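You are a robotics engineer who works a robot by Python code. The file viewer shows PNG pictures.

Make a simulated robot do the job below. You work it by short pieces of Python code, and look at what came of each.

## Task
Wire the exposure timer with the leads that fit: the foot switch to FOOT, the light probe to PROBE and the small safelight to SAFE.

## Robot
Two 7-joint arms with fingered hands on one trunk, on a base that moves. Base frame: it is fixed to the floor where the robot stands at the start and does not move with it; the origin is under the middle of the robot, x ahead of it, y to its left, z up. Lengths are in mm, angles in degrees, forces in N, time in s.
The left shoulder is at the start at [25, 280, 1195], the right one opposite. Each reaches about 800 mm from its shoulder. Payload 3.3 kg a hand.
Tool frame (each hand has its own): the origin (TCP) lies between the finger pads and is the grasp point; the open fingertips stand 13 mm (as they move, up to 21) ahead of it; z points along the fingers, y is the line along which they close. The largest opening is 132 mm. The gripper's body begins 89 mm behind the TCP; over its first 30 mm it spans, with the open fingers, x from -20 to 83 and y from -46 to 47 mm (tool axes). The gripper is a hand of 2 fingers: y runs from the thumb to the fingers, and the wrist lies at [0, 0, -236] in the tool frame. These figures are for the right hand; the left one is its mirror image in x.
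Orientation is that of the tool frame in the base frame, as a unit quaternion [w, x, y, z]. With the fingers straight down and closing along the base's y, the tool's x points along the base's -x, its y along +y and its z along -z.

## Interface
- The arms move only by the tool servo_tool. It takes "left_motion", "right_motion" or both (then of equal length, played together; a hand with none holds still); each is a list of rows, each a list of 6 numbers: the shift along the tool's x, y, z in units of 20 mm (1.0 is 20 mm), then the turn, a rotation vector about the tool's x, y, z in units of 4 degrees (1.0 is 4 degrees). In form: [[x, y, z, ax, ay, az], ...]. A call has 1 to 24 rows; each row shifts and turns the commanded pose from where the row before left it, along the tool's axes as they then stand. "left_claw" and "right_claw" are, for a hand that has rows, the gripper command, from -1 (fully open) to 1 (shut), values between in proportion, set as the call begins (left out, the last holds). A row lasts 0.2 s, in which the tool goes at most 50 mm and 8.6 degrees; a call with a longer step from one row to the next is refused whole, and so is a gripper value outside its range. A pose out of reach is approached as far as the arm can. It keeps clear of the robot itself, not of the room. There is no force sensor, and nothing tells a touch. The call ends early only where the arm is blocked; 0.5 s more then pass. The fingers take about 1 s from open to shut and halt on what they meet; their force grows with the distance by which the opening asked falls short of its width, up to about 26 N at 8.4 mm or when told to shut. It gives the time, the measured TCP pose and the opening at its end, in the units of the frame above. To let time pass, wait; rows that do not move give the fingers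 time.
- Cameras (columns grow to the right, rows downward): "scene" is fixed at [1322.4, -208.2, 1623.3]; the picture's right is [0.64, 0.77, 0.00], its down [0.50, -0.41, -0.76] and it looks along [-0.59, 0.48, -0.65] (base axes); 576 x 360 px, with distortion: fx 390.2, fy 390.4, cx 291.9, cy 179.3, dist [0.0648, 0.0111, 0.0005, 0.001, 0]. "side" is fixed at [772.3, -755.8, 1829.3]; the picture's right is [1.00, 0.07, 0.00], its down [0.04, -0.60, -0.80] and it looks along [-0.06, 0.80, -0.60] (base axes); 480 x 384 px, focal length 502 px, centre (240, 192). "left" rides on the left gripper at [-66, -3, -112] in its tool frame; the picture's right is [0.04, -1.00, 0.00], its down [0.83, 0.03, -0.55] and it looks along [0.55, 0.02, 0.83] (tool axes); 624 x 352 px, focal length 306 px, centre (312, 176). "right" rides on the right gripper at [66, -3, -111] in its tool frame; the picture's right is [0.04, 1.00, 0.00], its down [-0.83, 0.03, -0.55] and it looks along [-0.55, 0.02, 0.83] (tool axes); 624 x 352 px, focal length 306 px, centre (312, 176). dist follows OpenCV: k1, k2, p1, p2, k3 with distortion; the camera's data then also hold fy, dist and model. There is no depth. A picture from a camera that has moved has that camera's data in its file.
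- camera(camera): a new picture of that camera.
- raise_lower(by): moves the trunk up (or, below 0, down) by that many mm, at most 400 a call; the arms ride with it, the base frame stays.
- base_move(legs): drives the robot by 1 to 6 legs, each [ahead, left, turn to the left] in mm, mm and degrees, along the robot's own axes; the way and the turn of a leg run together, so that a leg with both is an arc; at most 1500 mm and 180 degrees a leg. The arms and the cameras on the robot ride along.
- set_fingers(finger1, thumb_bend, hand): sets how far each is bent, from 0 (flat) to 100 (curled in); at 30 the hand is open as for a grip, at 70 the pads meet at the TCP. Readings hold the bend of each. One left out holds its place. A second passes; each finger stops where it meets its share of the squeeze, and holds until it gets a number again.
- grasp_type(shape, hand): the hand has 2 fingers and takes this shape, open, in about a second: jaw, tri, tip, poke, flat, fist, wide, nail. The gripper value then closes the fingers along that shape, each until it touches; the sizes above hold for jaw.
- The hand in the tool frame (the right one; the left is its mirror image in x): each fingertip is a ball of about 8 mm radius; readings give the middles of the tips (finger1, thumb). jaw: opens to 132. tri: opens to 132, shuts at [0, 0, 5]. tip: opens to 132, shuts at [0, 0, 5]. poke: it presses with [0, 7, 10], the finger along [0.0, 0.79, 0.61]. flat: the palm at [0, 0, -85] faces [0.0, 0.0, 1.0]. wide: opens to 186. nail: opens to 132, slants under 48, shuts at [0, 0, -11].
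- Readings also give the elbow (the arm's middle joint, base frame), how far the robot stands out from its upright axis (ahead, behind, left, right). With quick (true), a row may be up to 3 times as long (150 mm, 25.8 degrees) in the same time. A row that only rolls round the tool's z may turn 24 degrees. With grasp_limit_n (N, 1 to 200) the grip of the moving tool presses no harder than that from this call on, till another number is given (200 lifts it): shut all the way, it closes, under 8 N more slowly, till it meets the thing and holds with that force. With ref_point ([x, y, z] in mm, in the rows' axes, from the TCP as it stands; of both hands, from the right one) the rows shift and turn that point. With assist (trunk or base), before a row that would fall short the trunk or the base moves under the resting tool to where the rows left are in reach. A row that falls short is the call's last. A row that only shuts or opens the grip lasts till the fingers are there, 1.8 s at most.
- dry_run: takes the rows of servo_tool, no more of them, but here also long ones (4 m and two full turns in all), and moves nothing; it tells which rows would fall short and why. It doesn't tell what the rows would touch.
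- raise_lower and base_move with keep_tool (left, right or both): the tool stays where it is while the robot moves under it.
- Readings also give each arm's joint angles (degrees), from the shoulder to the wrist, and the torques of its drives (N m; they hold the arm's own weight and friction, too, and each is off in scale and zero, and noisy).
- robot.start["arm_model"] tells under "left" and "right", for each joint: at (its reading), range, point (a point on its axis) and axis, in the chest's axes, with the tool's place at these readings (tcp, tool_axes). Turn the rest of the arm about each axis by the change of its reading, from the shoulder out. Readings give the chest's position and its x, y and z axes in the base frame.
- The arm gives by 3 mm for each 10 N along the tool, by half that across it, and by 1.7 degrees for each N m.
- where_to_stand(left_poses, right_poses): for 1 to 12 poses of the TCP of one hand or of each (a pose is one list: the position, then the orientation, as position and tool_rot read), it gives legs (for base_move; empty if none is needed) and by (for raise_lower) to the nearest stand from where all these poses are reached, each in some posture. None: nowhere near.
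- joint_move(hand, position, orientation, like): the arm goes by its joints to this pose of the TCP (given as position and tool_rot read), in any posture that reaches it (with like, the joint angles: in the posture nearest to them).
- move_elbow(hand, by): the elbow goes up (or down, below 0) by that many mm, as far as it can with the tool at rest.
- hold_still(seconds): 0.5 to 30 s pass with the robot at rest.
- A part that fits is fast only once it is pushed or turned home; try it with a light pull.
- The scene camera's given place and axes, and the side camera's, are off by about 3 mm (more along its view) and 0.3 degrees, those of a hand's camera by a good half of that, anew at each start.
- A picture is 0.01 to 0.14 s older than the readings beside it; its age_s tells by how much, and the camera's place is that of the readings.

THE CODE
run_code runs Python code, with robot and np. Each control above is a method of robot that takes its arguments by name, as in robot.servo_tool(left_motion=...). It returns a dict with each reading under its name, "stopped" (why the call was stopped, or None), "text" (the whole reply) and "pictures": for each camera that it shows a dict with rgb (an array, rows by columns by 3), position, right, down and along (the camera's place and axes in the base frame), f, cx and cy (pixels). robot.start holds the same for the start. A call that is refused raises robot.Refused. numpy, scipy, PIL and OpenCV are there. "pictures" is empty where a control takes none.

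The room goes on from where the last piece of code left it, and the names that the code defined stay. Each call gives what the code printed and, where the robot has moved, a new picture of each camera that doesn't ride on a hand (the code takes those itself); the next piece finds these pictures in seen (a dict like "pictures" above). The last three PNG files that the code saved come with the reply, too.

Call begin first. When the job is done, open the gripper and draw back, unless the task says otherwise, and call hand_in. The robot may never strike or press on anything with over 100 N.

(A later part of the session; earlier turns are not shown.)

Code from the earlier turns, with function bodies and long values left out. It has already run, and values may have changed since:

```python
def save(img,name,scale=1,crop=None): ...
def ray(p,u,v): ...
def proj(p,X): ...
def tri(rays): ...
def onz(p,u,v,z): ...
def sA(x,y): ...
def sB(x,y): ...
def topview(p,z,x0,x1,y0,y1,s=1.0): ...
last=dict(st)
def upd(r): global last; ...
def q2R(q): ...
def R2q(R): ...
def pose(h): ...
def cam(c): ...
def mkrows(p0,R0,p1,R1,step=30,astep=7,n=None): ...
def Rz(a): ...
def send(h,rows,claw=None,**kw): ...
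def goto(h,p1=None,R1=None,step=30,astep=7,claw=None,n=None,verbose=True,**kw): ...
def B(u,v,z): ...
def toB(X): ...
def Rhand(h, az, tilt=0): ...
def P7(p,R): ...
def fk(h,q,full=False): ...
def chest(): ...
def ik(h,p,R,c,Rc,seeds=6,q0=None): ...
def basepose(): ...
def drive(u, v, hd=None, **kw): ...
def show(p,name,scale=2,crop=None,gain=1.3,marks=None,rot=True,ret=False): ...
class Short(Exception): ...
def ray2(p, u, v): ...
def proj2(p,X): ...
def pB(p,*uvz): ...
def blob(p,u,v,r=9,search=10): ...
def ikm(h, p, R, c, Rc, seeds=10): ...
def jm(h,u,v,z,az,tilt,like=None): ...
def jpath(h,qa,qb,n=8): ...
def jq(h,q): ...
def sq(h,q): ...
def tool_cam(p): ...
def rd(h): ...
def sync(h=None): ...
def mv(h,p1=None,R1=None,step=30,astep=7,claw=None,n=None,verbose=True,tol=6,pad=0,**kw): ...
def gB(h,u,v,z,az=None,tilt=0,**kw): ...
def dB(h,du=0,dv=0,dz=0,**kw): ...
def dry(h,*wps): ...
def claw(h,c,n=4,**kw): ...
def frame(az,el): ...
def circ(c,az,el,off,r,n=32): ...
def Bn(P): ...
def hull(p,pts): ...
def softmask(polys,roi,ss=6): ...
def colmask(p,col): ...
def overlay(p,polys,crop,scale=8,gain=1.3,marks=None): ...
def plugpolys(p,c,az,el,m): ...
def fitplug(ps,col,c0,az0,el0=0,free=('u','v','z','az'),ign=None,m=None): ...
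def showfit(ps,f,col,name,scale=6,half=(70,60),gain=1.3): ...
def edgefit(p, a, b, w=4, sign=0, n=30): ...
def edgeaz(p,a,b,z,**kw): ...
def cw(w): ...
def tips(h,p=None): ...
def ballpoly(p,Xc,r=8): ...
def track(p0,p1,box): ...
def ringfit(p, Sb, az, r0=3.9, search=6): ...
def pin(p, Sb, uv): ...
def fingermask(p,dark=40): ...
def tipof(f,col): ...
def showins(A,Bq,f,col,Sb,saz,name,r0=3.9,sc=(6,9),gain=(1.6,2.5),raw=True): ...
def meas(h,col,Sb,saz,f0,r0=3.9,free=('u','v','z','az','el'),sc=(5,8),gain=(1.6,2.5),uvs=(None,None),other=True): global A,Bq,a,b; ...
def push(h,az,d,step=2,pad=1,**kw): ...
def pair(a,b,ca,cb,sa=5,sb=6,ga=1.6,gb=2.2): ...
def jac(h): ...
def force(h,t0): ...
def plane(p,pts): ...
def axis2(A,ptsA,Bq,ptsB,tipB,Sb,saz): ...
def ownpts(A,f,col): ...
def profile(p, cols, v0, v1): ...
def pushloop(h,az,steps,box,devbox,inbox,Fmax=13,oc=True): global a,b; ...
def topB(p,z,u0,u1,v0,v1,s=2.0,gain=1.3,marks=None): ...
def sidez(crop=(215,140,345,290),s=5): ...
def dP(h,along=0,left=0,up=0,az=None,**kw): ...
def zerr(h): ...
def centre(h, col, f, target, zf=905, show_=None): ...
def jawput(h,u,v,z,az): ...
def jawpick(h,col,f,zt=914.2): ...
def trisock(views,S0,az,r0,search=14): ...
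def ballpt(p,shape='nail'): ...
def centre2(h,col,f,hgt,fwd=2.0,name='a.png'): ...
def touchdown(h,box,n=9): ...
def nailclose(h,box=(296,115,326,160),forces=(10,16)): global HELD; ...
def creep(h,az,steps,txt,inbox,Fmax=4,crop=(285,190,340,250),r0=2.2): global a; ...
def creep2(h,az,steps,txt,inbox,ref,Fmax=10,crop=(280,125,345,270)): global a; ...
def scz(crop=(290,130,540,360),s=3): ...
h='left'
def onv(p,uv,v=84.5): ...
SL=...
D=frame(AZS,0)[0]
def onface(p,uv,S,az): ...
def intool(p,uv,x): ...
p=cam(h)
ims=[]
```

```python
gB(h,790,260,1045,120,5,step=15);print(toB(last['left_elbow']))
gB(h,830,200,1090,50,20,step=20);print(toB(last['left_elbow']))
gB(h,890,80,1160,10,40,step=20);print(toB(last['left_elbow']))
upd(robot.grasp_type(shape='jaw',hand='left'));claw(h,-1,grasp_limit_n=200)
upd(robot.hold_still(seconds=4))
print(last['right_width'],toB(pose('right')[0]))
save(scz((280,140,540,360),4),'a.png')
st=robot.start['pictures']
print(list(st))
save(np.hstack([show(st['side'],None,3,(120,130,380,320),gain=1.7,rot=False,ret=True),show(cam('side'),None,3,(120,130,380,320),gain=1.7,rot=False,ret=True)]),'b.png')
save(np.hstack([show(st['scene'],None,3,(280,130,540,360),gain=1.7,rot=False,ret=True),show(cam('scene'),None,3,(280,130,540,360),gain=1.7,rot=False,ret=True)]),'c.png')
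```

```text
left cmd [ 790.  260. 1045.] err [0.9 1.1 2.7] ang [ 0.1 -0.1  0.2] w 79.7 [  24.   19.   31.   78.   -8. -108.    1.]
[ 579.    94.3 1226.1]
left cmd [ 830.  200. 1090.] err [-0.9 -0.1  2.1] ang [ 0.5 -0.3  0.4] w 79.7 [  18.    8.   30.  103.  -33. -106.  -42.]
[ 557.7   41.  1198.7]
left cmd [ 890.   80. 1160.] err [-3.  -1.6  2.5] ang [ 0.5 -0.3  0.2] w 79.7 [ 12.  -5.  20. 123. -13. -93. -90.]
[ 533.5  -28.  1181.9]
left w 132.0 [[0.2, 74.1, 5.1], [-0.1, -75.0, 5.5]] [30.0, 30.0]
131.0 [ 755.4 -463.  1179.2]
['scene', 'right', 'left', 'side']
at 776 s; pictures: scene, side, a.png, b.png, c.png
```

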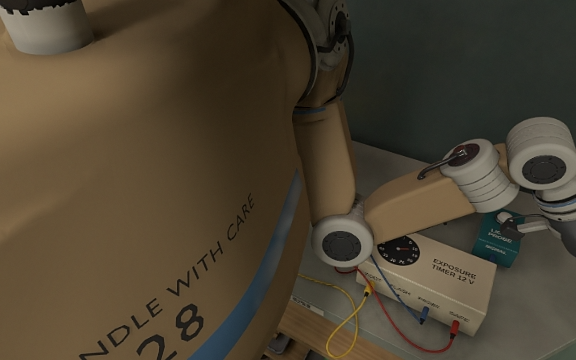

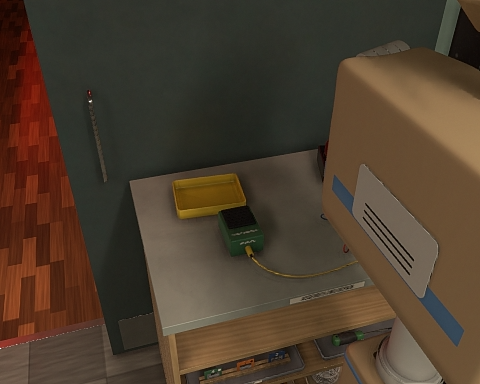

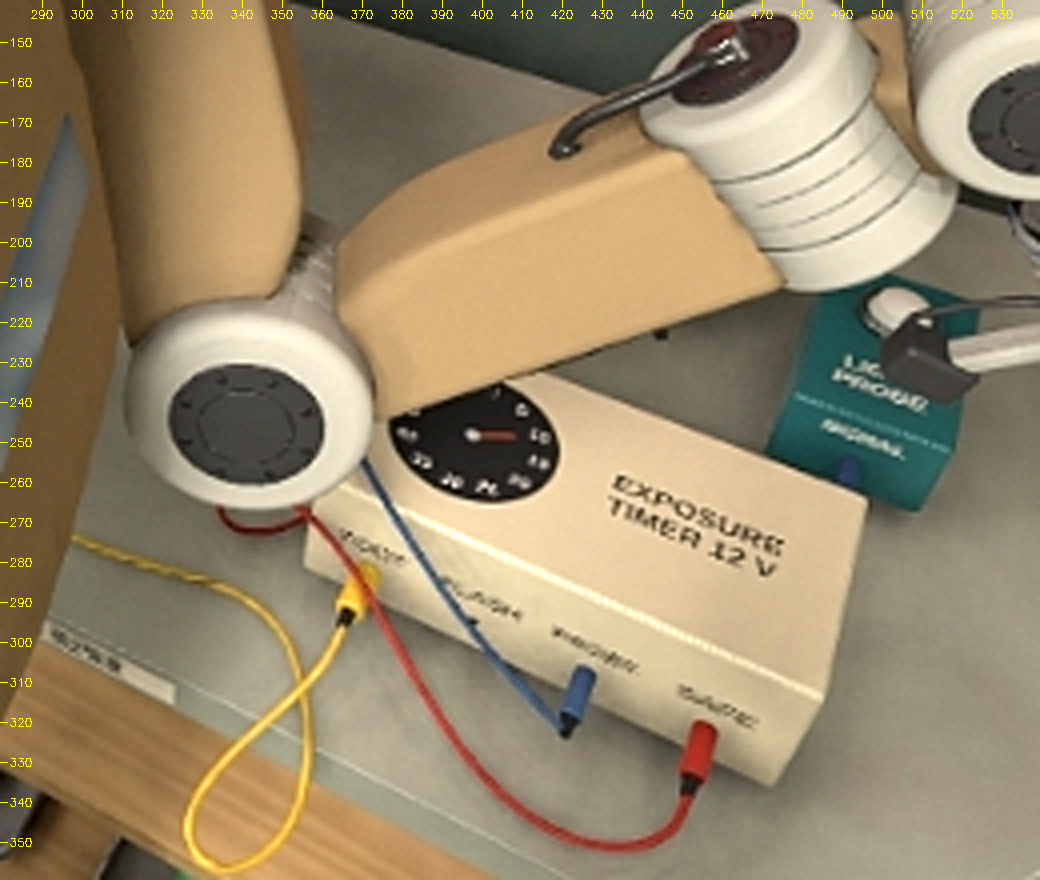

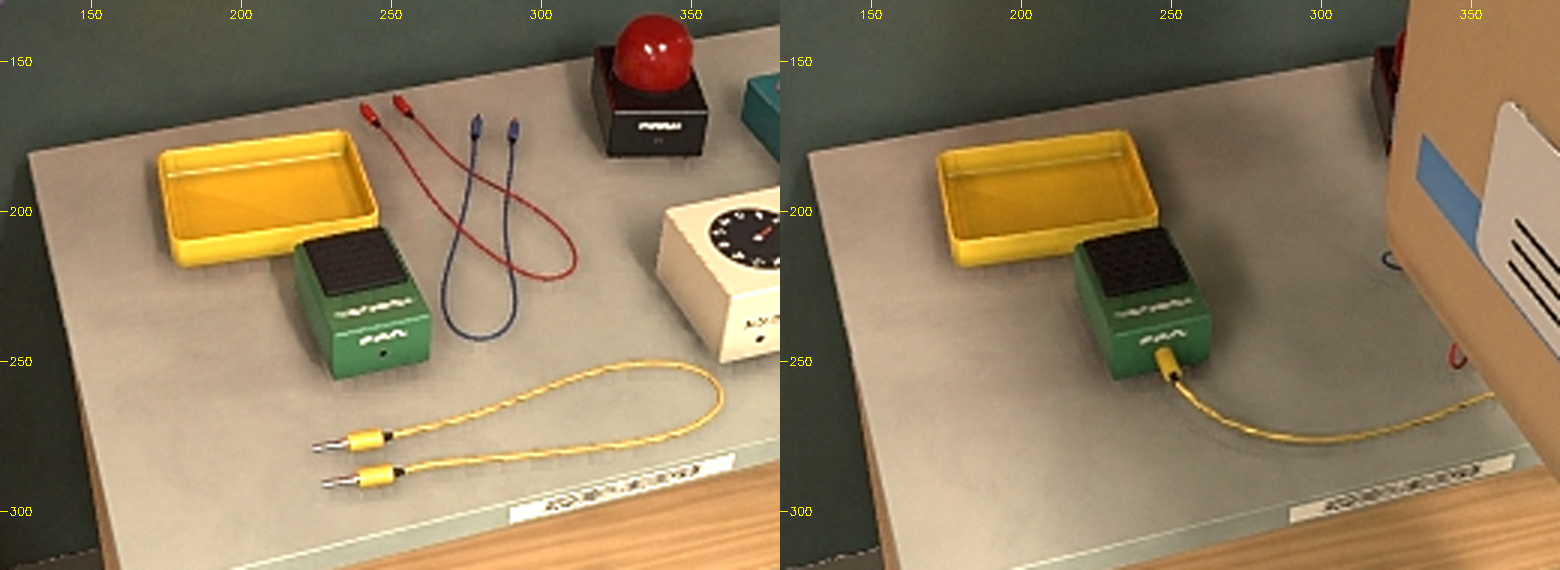

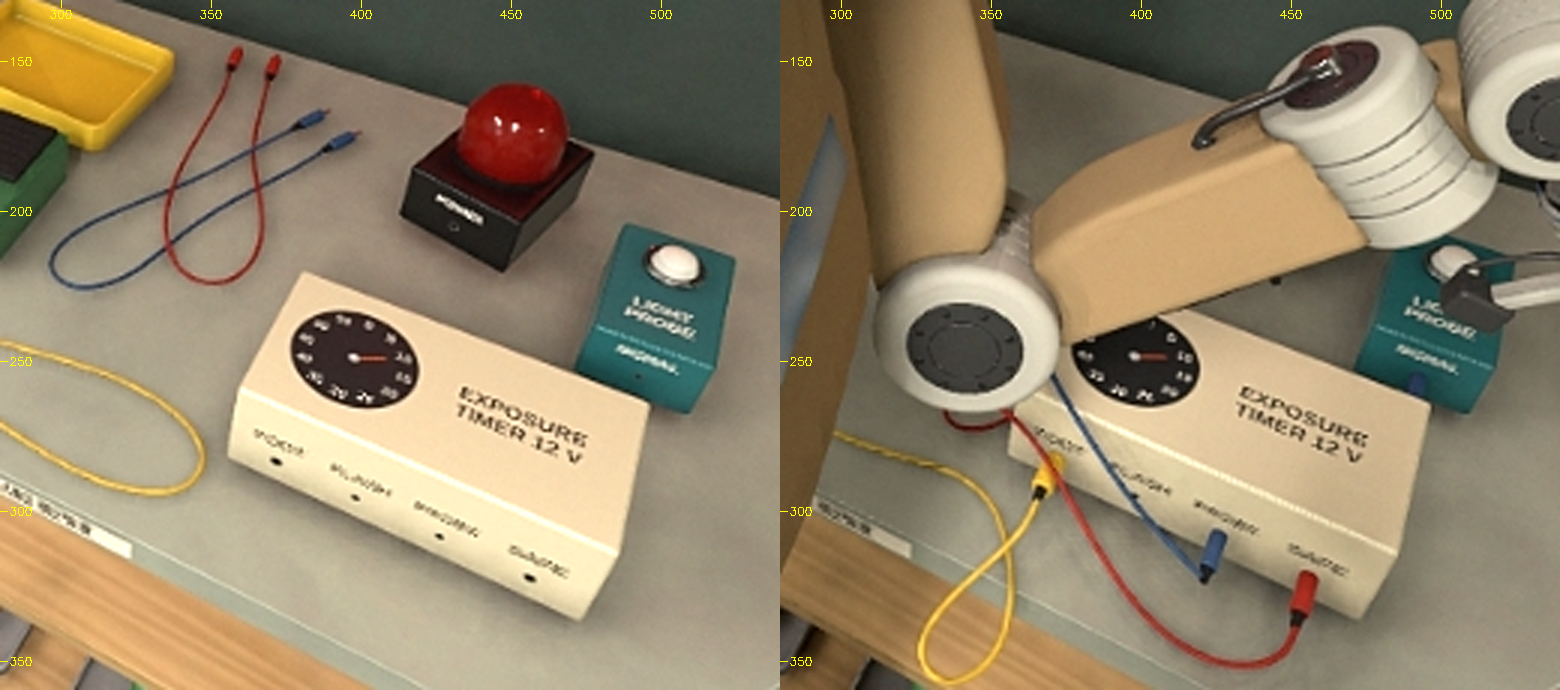

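Request:
hand_in()

```text
Handed in.
```

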